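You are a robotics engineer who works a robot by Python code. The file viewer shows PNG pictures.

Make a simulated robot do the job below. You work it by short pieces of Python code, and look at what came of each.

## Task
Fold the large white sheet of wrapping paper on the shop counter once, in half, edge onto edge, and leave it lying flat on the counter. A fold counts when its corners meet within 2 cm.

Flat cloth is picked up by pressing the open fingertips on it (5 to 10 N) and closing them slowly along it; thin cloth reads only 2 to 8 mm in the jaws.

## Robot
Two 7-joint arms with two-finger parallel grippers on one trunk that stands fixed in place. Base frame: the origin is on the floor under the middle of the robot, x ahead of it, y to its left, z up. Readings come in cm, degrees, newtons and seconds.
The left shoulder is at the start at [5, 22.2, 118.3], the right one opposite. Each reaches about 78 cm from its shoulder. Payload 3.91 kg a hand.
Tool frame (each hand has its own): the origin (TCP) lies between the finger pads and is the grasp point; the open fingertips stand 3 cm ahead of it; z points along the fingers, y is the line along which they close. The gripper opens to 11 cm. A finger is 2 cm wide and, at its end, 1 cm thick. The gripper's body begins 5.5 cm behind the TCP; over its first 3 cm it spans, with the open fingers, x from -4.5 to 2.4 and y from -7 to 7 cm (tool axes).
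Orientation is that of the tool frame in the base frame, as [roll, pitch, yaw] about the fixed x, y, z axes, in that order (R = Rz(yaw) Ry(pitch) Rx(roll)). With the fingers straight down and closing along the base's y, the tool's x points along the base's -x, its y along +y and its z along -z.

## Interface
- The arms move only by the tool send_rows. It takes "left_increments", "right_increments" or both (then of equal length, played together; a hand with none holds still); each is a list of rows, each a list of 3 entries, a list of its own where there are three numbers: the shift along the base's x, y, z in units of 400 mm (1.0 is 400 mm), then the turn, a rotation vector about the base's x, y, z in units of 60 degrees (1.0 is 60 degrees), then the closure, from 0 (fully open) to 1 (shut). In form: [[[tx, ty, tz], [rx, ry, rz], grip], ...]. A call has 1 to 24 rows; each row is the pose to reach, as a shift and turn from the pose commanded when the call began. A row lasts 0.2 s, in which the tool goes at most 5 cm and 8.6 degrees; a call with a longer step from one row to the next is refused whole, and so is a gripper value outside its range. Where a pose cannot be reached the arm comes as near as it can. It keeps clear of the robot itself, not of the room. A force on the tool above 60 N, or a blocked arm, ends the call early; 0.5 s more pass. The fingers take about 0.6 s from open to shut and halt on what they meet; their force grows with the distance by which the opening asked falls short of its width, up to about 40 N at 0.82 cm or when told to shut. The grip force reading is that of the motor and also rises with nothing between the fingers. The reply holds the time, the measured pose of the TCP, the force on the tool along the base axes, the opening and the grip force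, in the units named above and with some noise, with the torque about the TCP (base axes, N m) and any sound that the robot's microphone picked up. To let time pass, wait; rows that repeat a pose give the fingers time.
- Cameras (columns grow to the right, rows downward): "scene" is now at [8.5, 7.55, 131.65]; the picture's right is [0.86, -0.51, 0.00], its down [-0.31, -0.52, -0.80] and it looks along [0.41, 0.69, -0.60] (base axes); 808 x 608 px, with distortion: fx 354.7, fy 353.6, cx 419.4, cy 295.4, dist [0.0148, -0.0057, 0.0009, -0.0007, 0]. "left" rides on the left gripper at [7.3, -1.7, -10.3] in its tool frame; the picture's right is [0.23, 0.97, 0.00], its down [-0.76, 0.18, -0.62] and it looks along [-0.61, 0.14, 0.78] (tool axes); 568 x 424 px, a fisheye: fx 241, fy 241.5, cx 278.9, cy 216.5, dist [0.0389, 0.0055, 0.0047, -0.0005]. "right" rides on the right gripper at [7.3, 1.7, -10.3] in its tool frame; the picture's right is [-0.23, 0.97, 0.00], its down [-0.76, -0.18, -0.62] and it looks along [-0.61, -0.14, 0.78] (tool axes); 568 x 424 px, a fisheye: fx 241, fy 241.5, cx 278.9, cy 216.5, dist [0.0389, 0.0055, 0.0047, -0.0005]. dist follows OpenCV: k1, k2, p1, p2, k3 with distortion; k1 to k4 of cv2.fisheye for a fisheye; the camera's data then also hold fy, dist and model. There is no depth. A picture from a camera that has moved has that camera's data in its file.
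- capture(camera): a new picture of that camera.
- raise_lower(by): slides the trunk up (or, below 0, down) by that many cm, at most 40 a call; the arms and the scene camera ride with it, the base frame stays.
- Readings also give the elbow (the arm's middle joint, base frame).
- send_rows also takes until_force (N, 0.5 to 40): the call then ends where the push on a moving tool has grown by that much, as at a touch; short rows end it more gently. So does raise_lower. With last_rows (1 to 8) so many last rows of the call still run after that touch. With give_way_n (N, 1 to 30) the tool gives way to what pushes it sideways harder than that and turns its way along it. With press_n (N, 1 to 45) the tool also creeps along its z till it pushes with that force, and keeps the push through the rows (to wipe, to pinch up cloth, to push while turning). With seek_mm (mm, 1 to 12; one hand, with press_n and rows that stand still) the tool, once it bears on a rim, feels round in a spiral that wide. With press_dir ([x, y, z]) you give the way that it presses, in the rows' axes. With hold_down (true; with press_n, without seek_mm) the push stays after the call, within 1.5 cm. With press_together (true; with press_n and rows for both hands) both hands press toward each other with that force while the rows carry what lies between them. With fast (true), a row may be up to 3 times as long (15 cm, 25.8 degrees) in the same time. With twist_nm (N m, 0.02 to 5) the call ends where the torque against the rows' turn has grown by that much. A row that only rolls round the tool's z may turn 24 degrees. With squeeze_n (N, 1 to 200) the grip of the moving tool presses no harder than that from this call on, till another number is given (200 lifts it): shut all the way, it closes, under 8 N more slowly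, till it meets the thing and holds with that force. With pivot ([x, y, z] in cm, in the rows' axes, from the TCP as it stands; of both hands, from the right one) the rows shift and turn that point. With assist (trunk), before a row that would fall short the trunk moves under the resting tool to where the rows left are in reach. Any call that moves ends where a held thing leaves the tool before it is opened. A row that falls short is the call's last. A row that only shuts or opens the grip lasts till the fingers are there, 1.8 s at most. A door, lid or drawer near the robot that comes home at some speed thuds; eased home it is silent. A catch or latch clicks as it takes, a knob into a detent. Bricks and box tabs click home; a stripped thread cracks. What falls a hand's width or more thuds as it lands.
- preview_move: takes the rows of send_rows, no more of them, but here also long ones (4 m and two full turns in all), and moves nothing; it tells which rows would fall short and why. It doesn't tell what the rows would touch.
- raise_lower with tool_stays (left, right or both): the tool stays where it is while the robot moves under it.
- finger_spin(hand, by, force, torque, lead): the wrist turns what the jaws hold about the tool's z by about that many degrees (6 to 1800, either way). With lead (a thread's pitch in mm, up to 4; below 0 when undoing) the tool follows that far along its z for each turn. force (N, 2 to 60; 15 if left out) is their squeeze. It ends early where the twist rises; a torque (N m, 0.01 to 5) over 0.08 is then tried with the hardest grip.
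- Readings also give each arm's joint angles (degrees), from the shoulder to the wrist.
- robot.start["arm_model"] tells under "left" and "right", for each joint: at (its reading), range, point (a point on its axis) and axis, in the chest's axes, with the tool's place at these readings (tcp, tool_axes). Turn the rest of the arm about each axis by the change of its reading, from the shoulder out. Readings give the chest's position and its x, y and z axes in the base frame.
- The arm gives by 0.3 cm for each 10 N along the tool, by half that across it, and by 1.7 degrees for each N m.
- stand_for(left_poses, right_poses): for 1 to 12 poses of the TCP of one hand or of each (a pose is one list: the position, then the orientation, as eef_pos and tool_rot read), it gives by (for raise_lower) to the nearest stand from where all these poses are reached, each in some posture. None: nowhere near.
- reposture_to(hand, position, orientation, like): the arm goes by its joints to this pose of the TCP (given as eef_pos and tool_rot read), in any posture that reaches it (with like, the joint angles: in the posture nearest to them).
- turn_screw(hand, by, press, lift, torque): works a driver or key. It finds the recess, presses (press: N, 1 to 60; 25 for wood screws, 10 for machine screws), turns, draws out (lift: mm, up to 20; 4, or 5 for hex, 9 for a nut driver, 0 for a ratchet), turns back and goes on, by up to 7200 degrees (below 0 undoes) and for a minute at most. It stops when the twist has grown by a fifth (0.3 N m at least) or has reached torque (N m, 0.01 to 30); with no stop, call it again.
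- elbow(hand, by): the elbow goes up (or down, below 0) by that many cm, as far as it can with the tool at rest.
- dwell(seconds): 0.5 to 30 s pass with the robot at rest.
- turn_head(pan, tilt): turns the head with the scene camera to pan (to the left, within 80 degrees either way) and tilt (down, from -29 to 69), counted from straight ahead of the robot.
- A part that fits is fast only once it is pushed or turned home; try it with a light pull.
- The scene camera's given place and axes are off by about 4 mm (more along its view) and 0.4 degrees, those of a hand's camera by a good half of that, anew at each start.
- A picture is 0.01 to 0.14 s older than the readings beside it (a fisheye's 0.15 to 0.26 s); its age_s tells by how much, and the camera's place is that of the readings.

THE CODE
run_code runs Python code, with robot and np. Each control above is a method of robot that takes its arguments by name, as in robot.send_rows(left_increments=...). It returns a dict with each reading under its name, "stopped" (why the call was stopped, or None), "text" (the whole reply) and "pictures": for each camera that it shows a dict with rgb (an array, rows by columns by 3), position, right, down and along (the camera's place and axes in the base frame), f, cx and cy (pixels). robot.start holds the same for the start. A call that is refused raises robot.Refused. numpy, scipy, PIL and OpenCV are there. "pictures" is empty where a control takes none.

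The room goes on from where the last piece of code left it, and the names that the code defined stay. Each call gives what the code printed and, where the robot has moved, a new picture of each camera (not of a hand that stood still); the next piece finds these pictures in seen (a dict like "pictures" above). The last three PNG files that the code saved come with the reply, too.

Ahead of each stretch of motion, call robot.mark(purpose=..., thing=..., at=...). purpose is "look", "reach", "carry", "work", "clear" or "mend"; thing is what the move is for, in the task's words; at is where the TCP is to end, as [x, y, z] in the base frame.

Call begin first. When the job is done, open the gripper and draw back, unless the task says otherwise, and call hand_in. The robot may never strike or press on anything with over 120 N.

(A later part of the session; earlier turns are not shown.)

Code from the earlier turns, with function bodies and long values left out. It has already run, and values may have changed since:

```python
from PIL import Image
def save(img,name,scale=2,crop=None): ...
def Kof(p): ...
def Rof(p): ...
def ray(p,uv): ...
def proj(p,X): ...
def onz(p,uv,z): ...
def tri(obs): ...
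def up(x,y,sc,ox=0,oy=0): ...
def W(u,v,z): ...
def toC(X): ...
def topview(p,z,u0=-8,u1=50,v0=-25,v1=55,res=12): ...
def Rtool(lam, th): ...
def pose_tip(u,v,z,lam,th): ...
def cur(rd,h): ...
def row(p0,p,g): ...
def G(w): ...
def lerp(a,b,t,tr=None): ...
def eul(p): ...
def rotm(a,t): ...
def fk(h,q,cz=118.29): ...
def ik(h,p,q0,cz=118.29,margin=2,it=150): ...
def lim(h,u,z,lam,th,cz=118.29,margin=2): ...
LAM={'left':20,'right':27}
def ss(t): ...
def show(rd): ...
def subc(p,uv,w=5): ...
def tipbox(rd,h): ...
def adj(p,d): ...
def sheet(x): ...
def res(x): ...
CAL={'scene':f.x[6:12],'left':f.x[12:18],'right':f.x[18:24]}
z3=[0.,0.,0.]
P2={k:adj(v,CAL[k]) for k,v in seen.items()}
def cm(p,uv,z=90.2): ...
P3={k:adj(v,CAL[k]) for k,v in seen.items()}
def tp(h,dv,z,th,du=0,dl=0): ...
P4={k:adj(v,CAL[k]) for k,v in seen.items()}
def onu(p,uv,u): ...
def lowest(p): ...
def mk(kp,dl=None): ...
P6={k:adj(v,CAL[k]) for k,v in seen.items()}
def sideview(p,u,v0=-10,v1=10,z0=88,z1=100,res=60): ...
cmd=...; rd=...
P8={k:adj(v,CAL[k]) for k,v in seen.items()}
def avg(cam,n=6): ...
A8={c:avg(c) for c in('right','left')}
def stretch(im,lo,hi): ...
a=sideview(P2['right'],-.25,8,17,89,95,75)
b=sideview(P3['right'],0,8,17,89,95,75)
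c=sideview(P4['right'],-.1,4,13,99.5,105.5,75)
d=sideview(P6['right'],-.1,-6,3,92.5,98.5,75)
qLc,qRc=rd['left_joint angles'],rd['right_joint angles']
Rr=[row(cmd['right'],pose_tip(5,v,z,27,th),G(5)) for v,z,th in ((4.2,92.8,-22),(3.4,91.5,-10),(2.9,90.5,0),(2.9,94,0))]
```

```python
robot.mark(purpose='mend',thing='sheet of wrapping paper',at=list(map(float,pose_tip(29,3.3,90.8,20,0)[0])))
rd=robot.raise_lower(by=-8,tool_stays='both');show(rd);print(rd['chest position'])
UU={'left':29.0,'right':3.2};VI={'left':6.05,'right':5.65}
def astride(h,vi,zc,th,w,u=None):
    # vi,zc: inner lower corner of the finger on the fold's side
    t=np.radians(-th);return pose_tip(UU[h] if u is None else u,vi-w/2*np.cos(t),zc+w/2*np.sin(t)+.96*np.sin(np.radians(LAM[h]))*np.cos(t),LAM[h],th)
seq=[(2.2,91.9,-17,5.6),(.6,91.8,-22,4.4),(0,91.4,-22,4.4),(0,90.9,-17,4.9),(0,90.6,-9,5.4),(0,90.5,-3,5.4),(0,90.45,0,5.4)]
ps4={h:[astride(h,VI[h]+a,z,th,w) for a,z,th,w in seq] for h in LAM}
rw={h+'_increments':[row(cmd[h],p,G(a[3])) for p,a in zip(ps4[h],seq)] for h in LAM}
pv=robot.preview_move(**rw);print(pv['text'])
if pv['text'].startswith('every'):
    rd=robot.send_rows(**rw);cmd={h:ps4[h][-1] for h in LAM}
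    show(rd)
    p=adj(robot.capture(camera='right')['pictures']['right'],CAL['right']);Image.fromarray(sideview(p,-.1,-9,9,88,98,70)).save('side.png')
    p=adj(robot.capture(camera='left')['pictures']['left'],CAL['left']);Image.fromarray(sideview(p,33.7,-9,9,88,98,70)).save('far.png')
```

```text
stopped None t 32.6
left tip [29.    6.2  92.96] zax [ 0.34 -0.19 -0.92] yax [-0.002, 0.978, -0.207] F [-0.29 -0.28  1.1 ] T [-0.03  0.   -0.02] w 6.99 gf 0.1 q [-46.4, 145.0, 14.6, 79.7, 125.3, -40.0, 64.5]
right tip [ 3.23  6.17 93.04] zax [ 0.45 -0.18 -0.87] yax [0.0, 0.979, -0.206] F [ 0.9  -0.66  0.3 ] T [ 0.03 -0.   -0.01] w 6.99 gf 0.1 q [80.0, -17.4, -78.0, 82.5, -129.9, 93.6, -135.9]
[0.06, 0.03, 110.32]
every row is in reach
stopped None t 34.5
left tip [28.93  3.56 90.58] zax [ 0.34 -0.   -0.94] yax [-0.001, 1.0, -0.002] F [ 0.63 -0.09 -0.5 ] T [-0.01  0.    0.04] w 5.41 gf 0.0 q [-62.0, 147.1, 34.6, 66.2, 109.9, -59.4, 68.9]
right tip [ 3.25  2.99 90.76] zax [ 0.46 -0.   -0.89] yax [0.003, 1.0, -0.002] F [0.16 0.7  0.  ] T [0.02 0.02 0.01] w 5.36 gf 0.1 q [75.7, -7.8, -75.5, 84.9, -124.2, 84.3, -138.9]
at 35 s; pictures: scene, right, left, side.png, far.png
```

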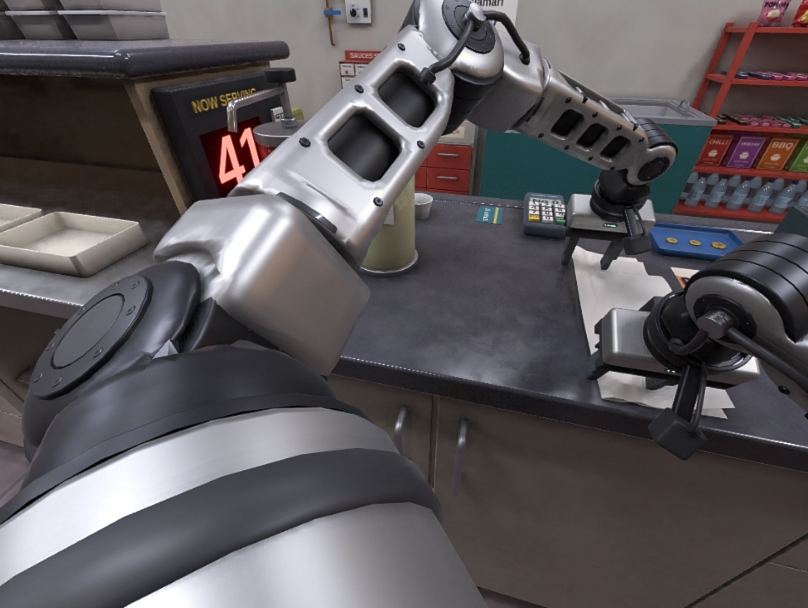

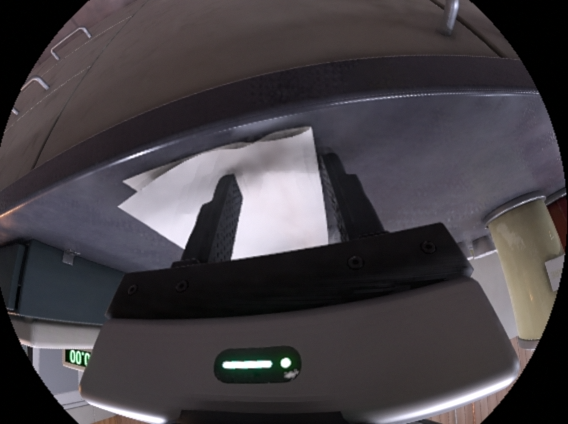

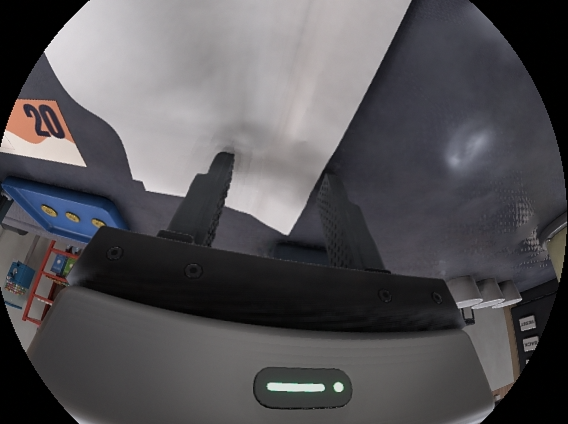

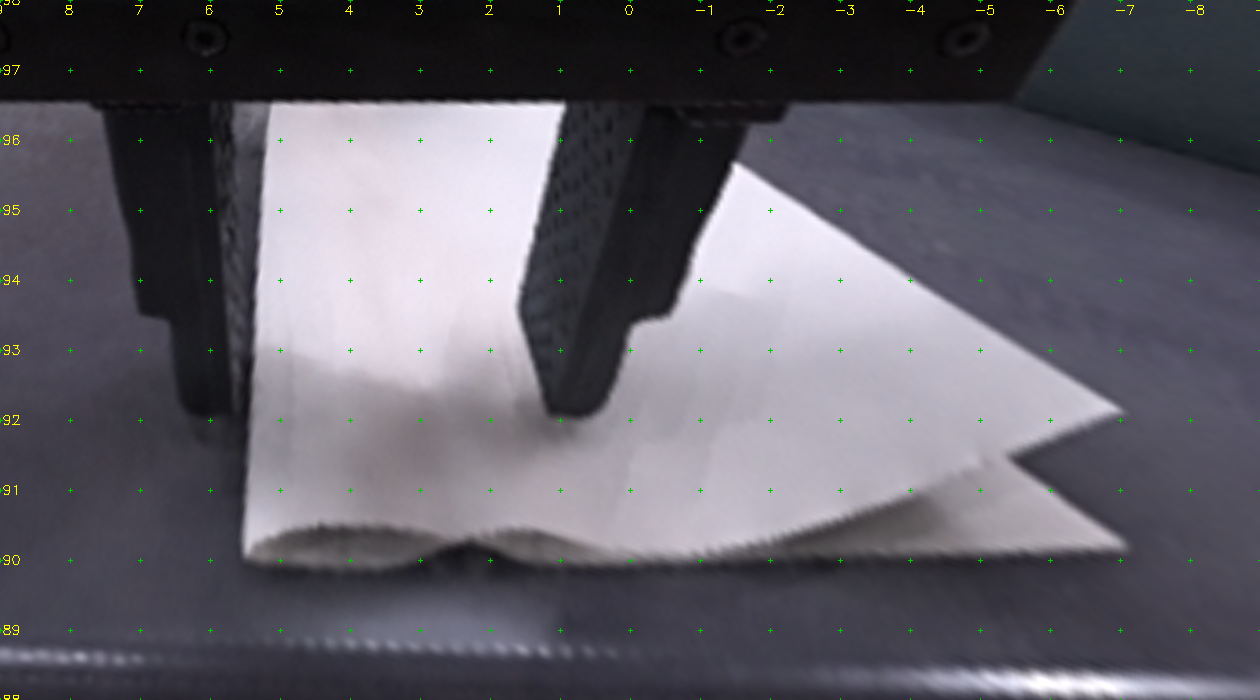

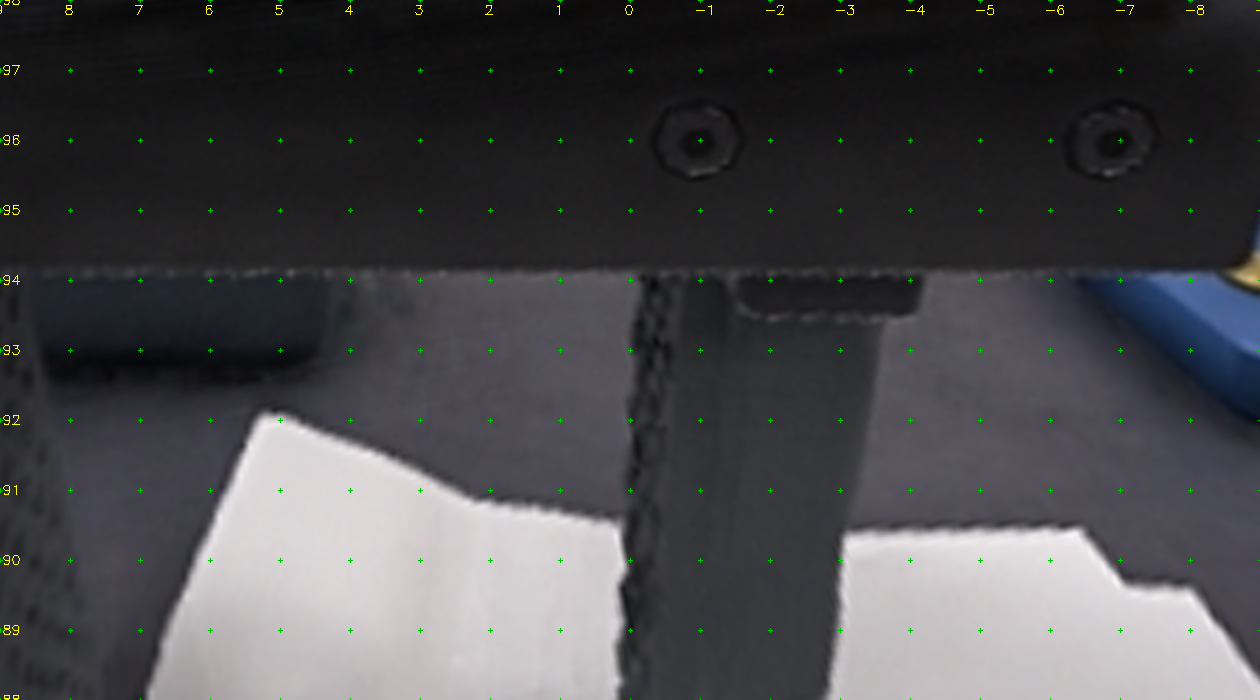

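```python
def tc(h,v,zc,th=0,u=None,lam=None):
    lam=LAM[h] if lam is None else lam
    return pose_tip(UU[h] if u is None else u,v,zc+.96*np.sin(np.radians(lam)),lam,th)
VC={'left':3.35,'right':2.95}
seq=[(0,91.1,5.4),(0,92.4,5.0),(-.1,93.7,4.3),(-.2,94.5,3.6),(-.2,94.7,3.6)]
ps5={h:[tc(h,VC[h]+a,z) for a,z,w in seq] for h in LAM}
rw={h+'_increments':[row(cmd[h],p,G(a[2])) for p,a in zip(ps5[h],seq)] for h in LAM}
pv=robot.preview_move(**rw);print(pv['text'])
robot.mark(purpose='mend',thing='sheet of wrapping paper',at=list(map(float,ps5['left'][-1][0])))
rd=robot.send_rows(**rw);cmd={h:ps5[h][-1] for h in LAM}
show(rd)
def views(v0=-9,v1=9,z0=88,z1=99,un=-.1,uf=33.7,res=70):
    A={c:adj(robot.capture(camera=c)['pictures'][c],CAL[c]) for c in('right','left','scene')}
    Image.fromarray(sideview(A['right'],un,v0,v1,z0,z1,res)).save('side.png');Image.fromarray(sideview(A['left'],uf,v0,v1,z0,z1,res)).save('far.png')
    return A
A9=views()
```

```text
every row is in reach
stopped None t 36.3
left tip [28.93  3.24 94.79] zax [ 0.34 -0.   -0.94] yax [-0.0, 1.0, -0.003] F [ 0.48 -0.51 -0.4 ] T [-0.01 -0.02  0.01] w 3.56 gf 0.1 q [-59.0, 146.5, 37.9, 64.7, 109.8, -65.2, 66.8]
right tip [ 3.1   2.71 94.99] zax [ 0.45  0.   -0.89] yax [-0.005, 1.0, 0.003] F [0.01 0.57 0.1 ] T [-0.02 -0.04  0.01] w 3.54 gf 0.1 q [80.2, -8.4, -71.7, 84.2, -119.9, 87.7, -140.1]
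at 36 s; pictures: scene, right, left, side.png, far.png
```

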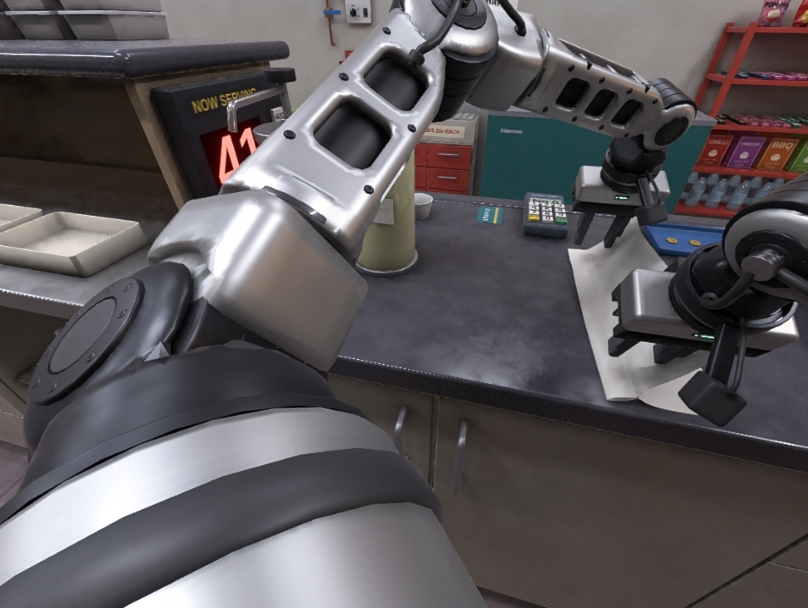

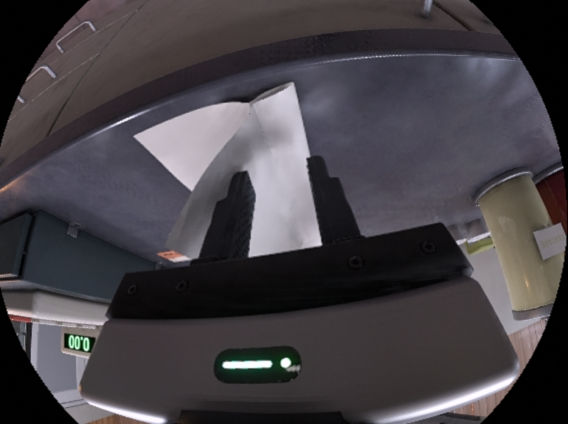

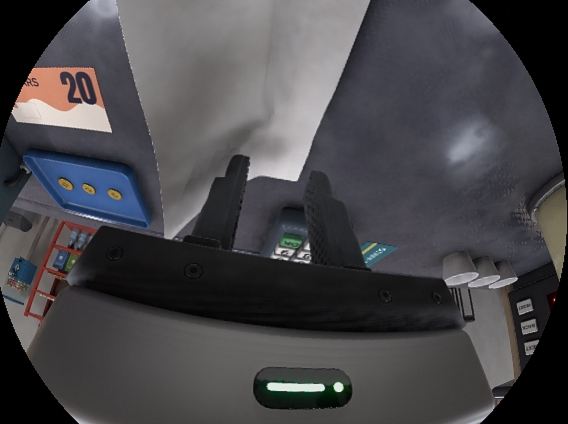

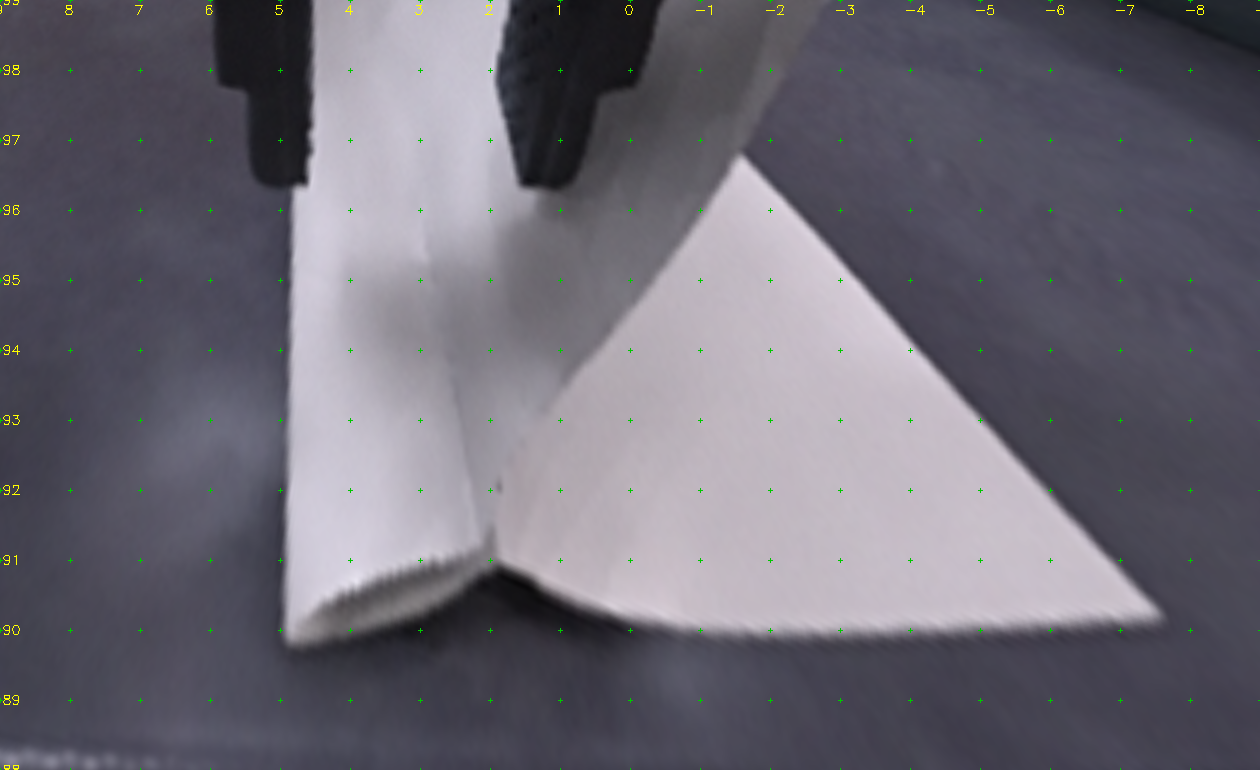

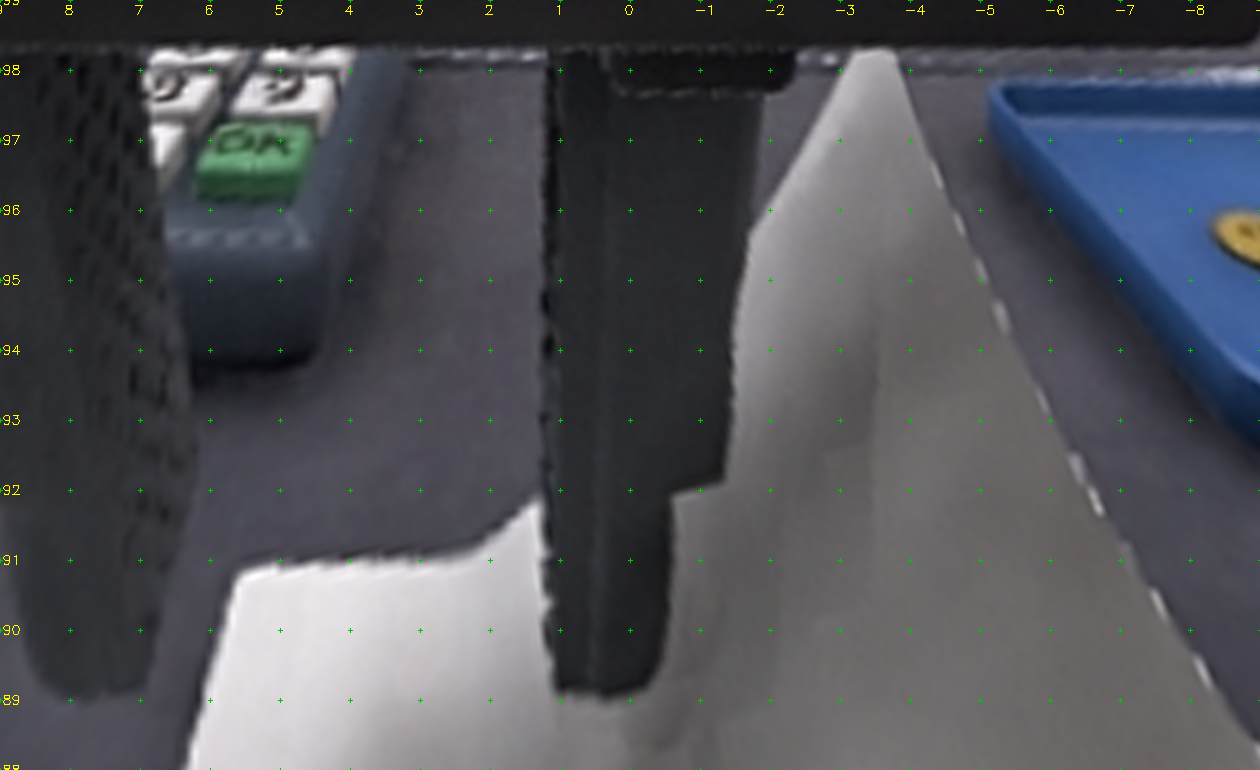

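```python
A9={c:avg(c,5) for c in('right','left','scene')}
save(stretch(A9['left']['rgb'],50,190),'l.png',4.4,(100,0,400,250))
save(stretch(A9['right']['rgb'],90,215),'r.png',6,(120,70,340,270))
save(stretch(A9['scene']['rgb'],60,215),'s.png',5.5,(550,205,730,425))
```

```text
at 36 s; pictures: l.png, r.png, s.png
```

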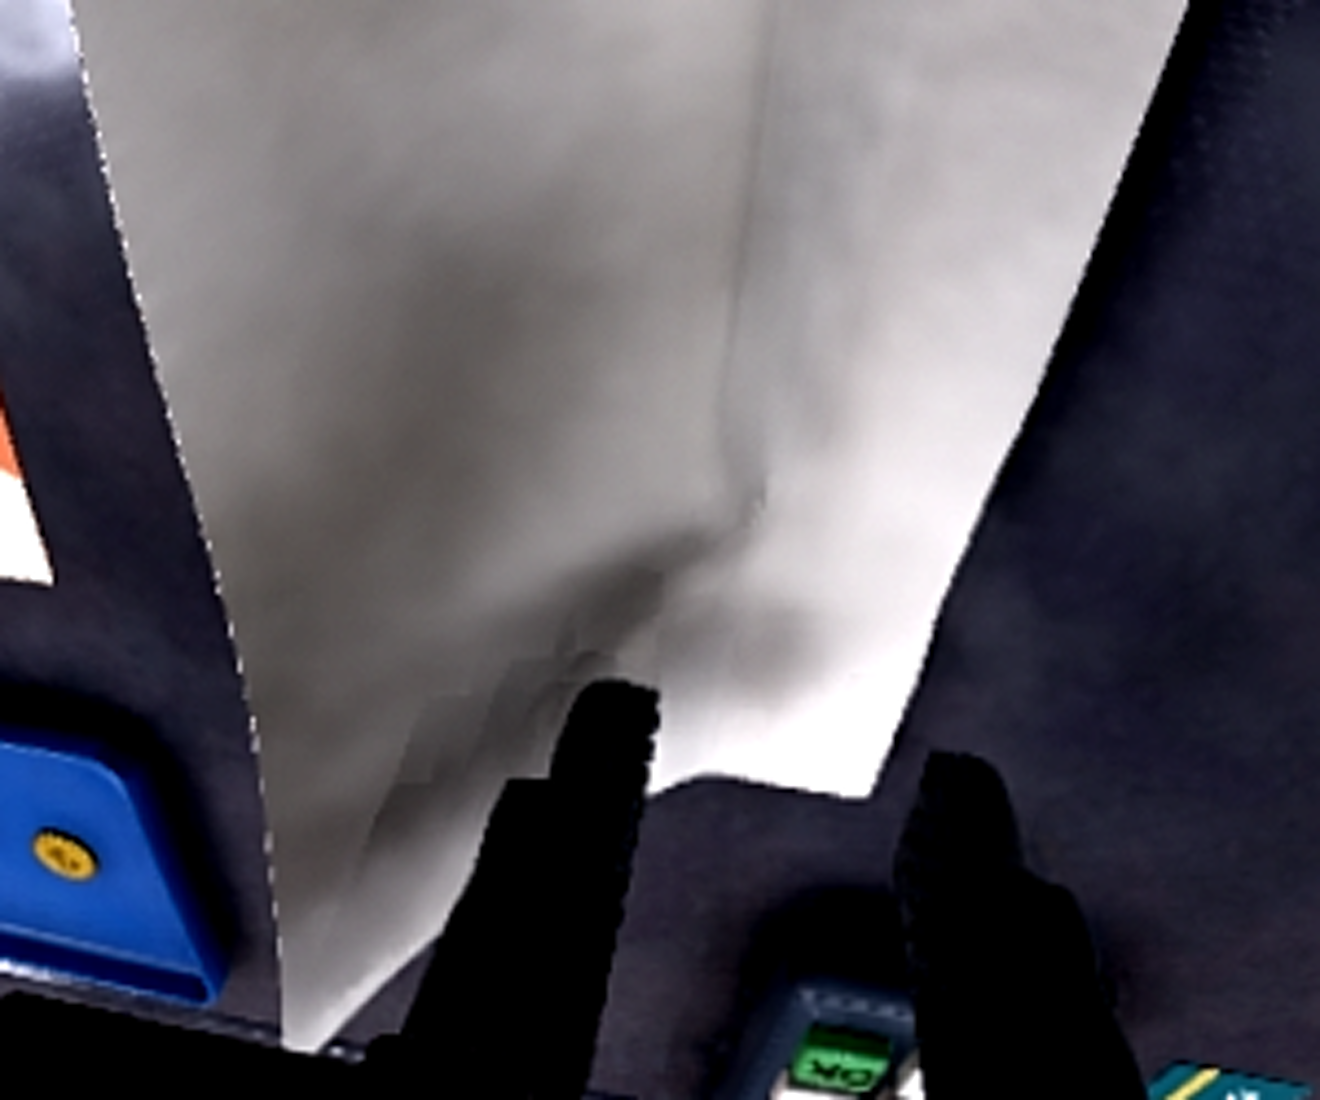

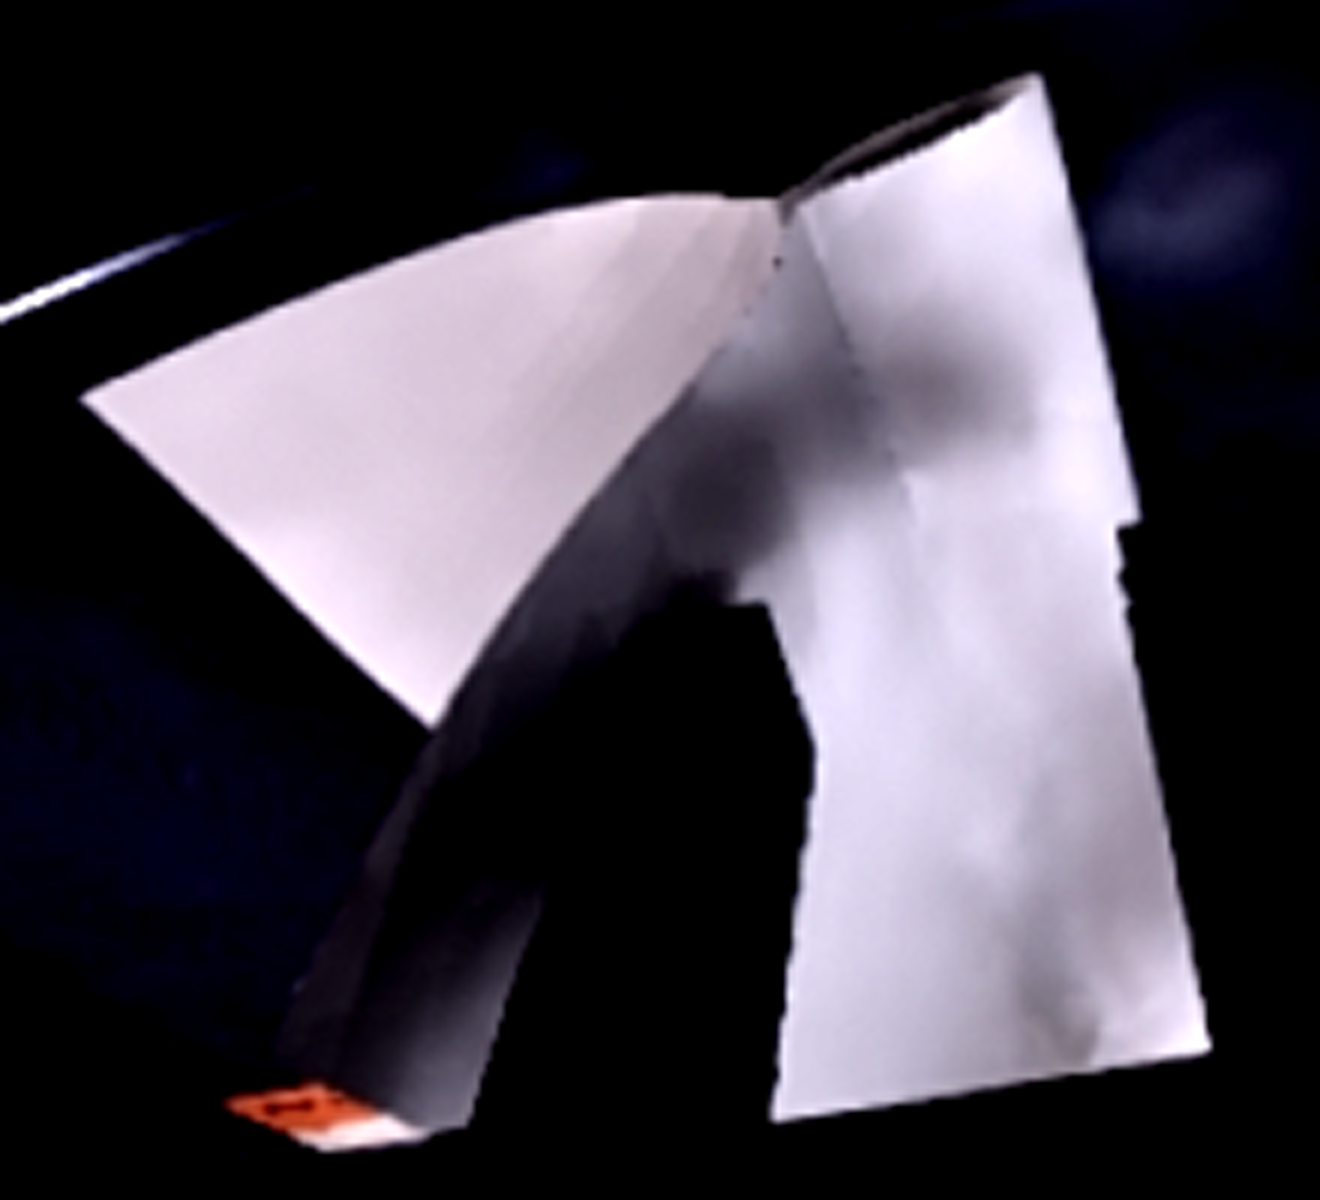

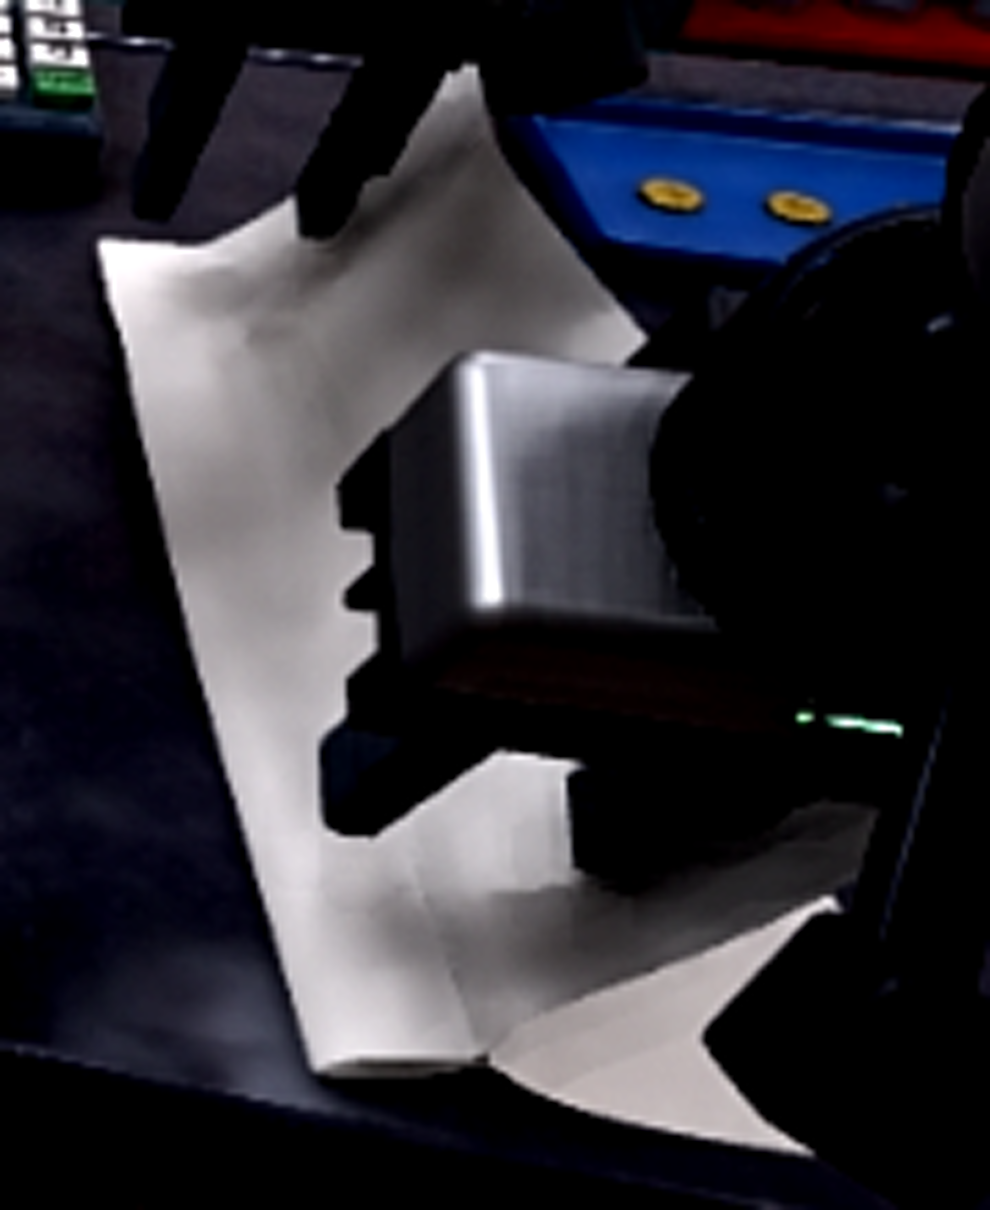

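```python
print('dimple',toC(onz(A9['left'],(273,113),91.1)),'line mid',toC(onz(A9['left'],(267,70),91.1)),toC(onz(A9['left'],(275,5),91.1)),'near',toC(onz(A9['right'],(272,154),91.1)))
VC={'left':2.55,'right':2.1}
seq=[(.4,94.2,1.6),(.2,93.2,0),(0.05,92,0),(0,91.1,0),(0,90.6,0)]
ps6={h:[tc(h,VC[h]+a,z) for a,z,w in seq] for h in LAM}
UU['left']=28.0
ps6['left']=[tc('left',VC['left']+a,z,u=29-(i+1)/5,lam=20+min(4,i+1.5)) for i,(a,z,w) in enumerate(seq)]
rw={h+'_increments':[row(cmd[h],p,G(a[2])) for p,a in zip(ps6[h],seq)] for h in LAM}
pv=robot.preview_move(**rw);print(pv['text'])
if pv['text'].startswith('every'):
    LAM['left']=24
    robot.mark(purpose='mend',thing='sheet of wrapping paper',at=list(map(float,ps6['left'][-1][0])))
    rd=robot.send_rows(**rw);cmd={h:ps6[h][-1] for h in LAM}
    rd=robot.send_rows(left_increments=[[z3,z3,1]]*5,right_increments=[[z3,z3,1]]*5,press_n=12,press_dir=[0,0,-1])
    show(rd);A10=views(z1=96)
```

```text
dimple [27.2   2.17 91.1 ] line mid [24.26  1.21 91.1 ] [20.47  0.88 91.1 ] near [ 5.35  2.15 91.1 ]
every row is in reach
stopped None t 39.3
left tip [28.09  2.75 90.49] zax [ 0.42 -0.   -0.91] yax [-0.002, 1.0, -0.003] F [ 2.33  0.01 11.7 ] T [ 0.02 -0.12  0.02] w 0.01 gf 31.5 q [-61.5, 147.1, 35.8, 72.0, 100.9, -57.9, 78.4]
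right tip [ 3.19  2.24 90.63] zax [ 0.47  0.   -0.88] yax [-0.005, 1.0, -0.0] F [ 0.64 -2.85 12.5 ] T [-0.04 -0.08  0.01] w 0.0 gf 31.1 q [75.1, -6.4, -75.2, 85.3, -124.4, 83.3, -140.4]
at 39 s; pictures: scene, right, left, side.png, far.png
```

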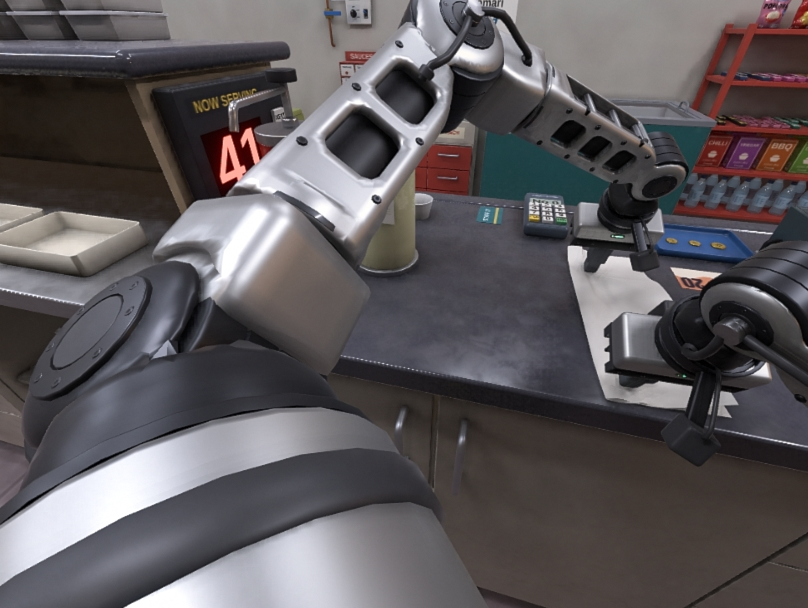

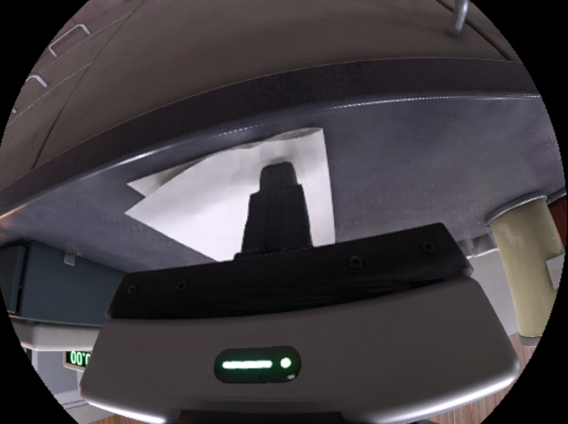

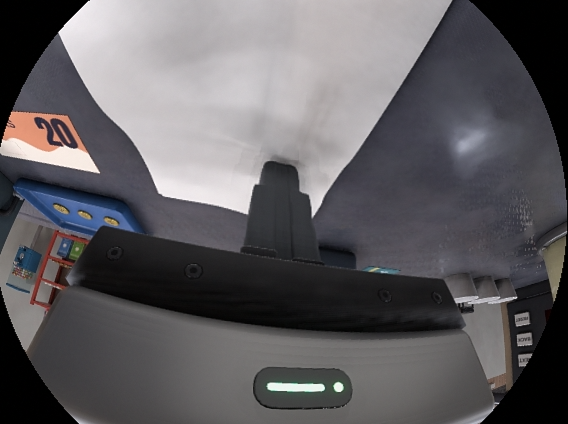

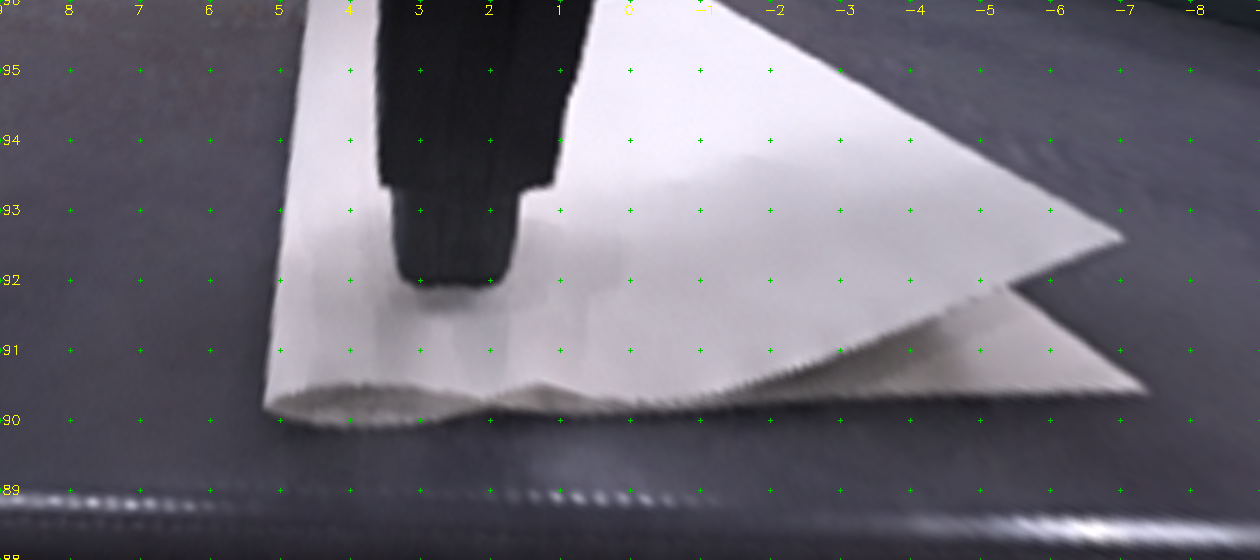

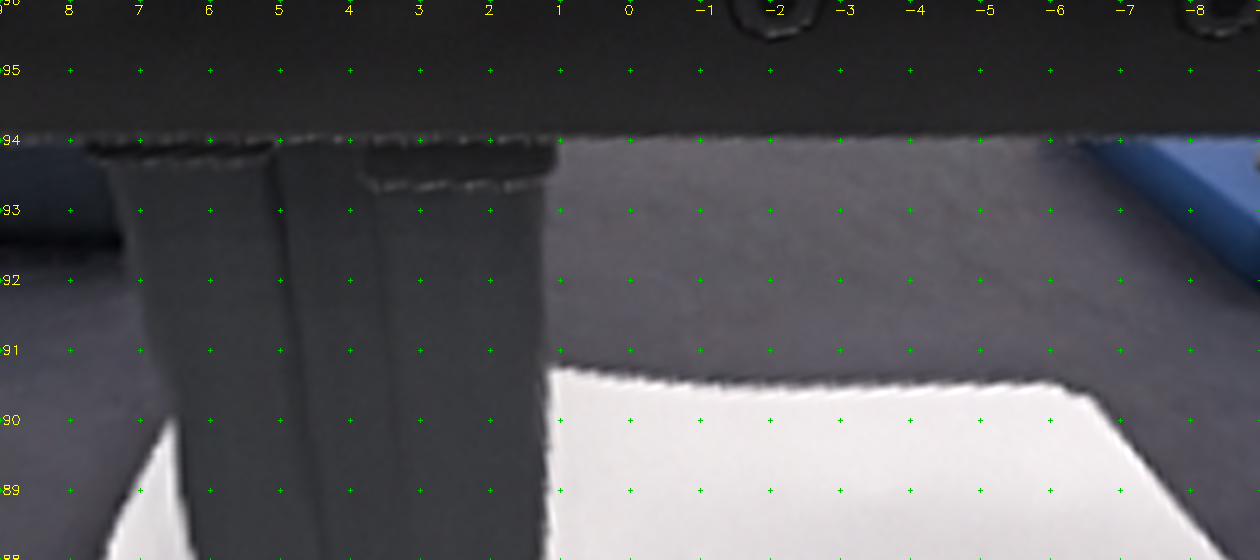

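```python
A10={c:avg(c,6) for c in('right','left','scene')}
Image.fromarray(stretch(sideview(A10['right'],-.1,-3,6,89,93,150),20,210)).save('side.png')
save(stretch(A10['left']['rgb'],110,225),'l.png',3.3,(40,0,470,260))
save(stretch(A10['scene']['rgb'],60,215),'s.png',5.5,(550,215,750,430))
```

```text
at 39 s; pictures: side.png, l.png, s.png
```

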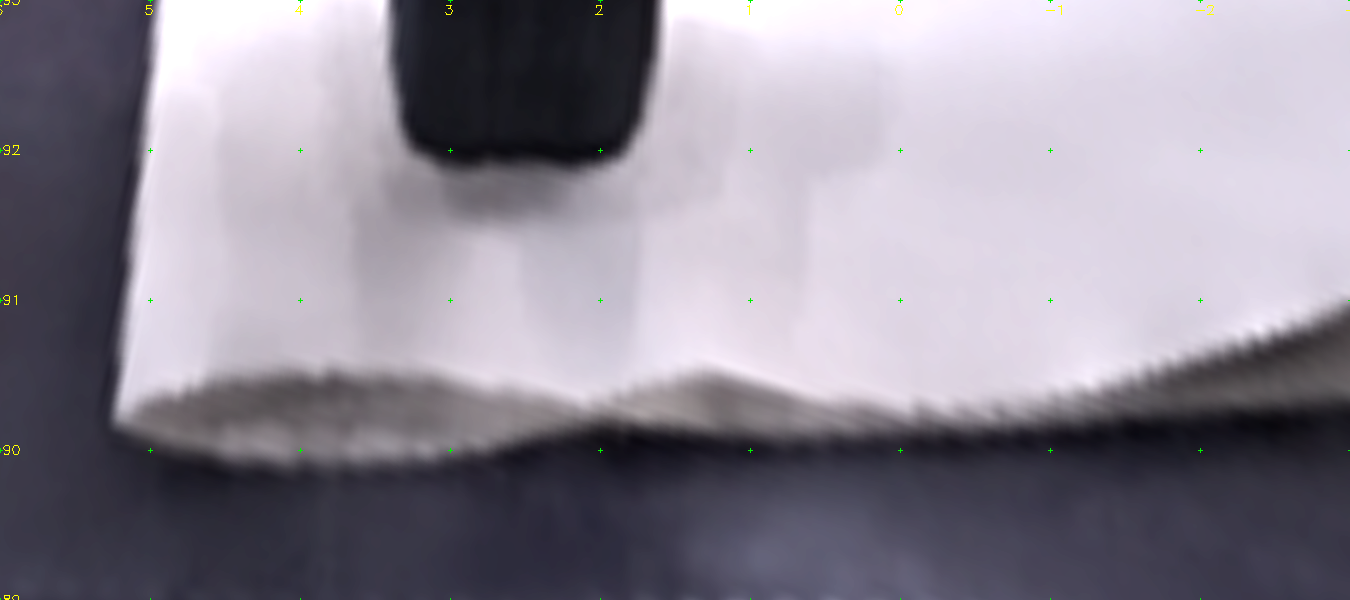

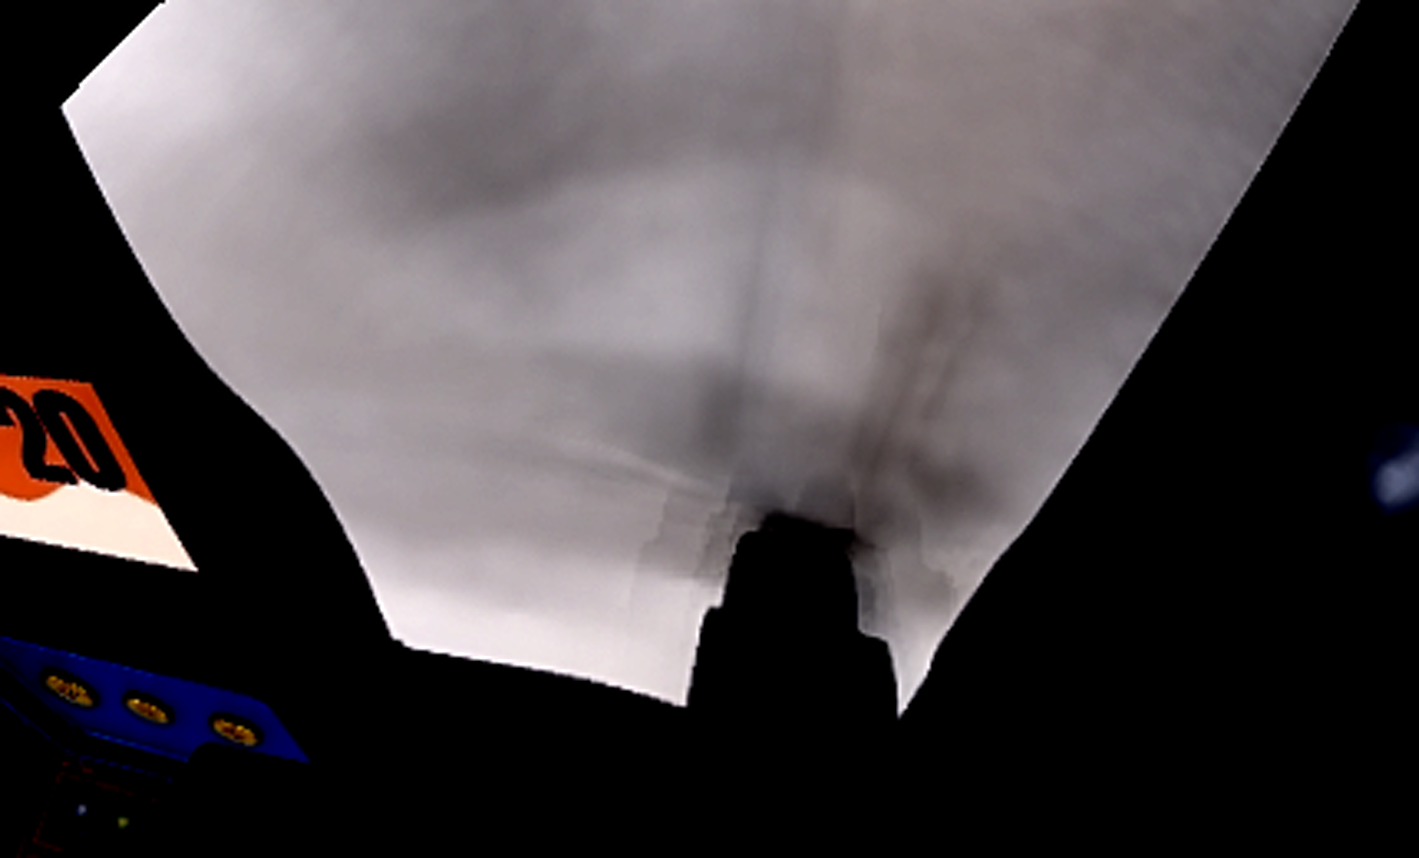

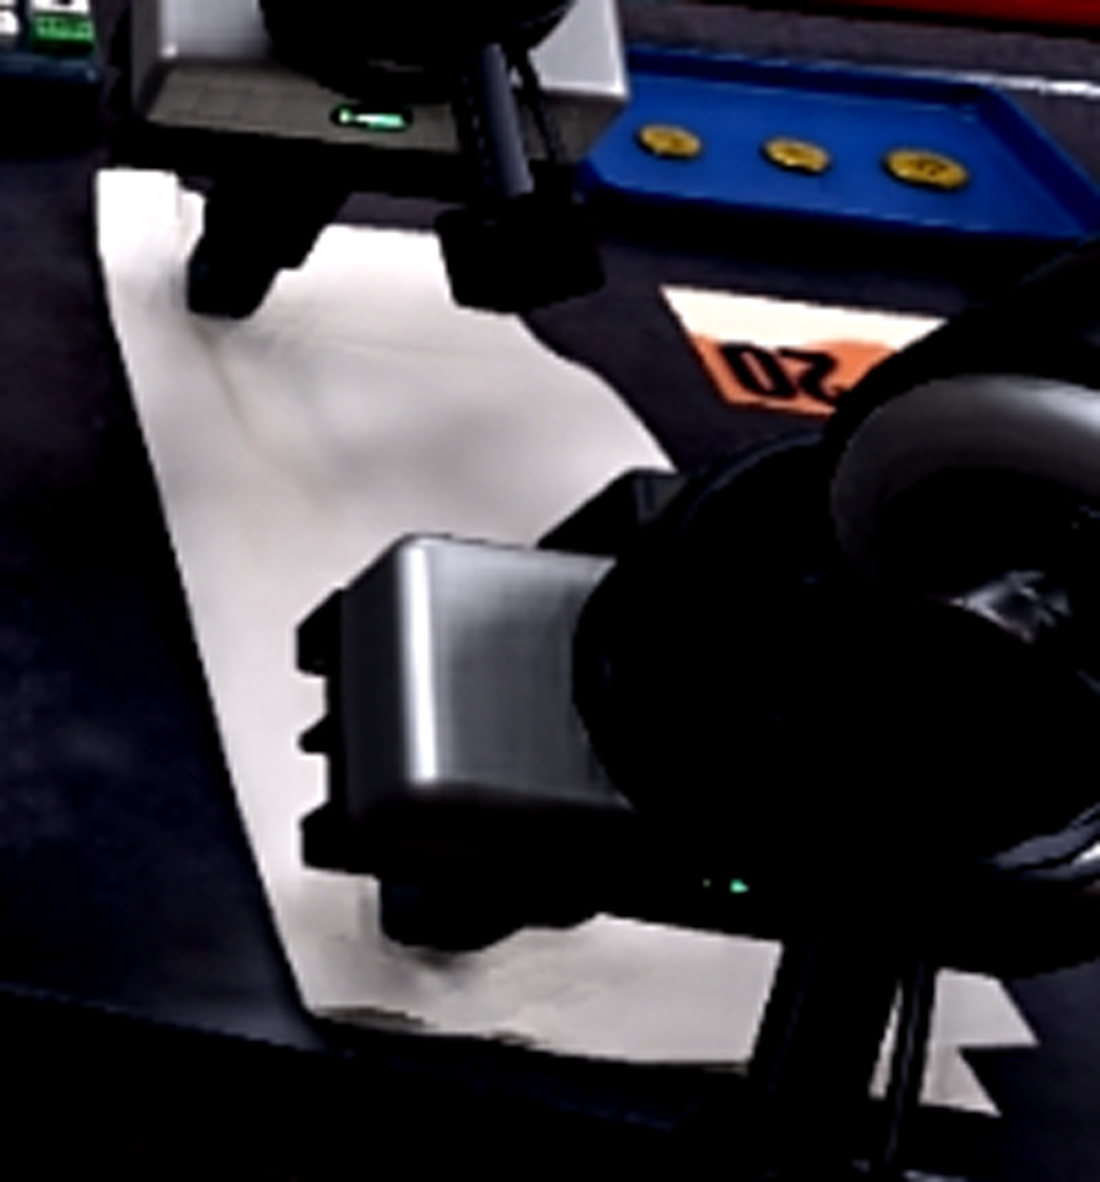

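```python
now={h:(cur(rd,h)[0]-[0,0,.3],cmd[h][1]) for h in LAM}
seq=[(0,90.9,0),(.3,92.2,0),(1.2,93.8,0),(2.4,95.2,0),(3.3,96.1,0),(3.6,96.4,0)]
ps7={h:[tc(h,VC[h]+a,z) for a,z,w in seq] for h in LAM}
rw={h+'_increments':[row(now[h],p,1) for p,a in zip(ps7[h],seq)] for h in LAM}
pv=robot.preview_move(**rw);print(pv['text'])
robot.mark(purpose='mend',thing='sheet of wrapping paper',at=list(map(float,ps7['left'][-1][0])))
rd=robot.send_rows(**rw);cmd={h:ps7[h][-1] for h in LAM}
show(rd);A11=views(z1=102,res=65)
```

```text
every row is in reach
stopped None t 41.0
left tip [27.99  6.11 96.33] zax [ 0.41  0.   -0.91] yax [-0.003, 1.0, 0.0] F [-1.07 -0.33 -0.5 ] T [-0.01 -0.01 -0.01] w 0.01 gf 31.1 q [-51.4, 141.4, 35.1, 77.6, 102.1, -64.1, 74.3]
right tip [ 3.19  5.68 96.41] zax [ 0.45  0.   -0.89] yax [-0.005, 1.0, 0.003] F [ 0.69 -0.72 -0.5 ] T [ 0.01 -0.06 -0.01] w 0.0 gf 30.8 q [82.2, -12.3, -71.4, 83.2, -119.3, 89.3, -137.2]
at 41 s; pictures: scene, right, left, side.png, far.png
```

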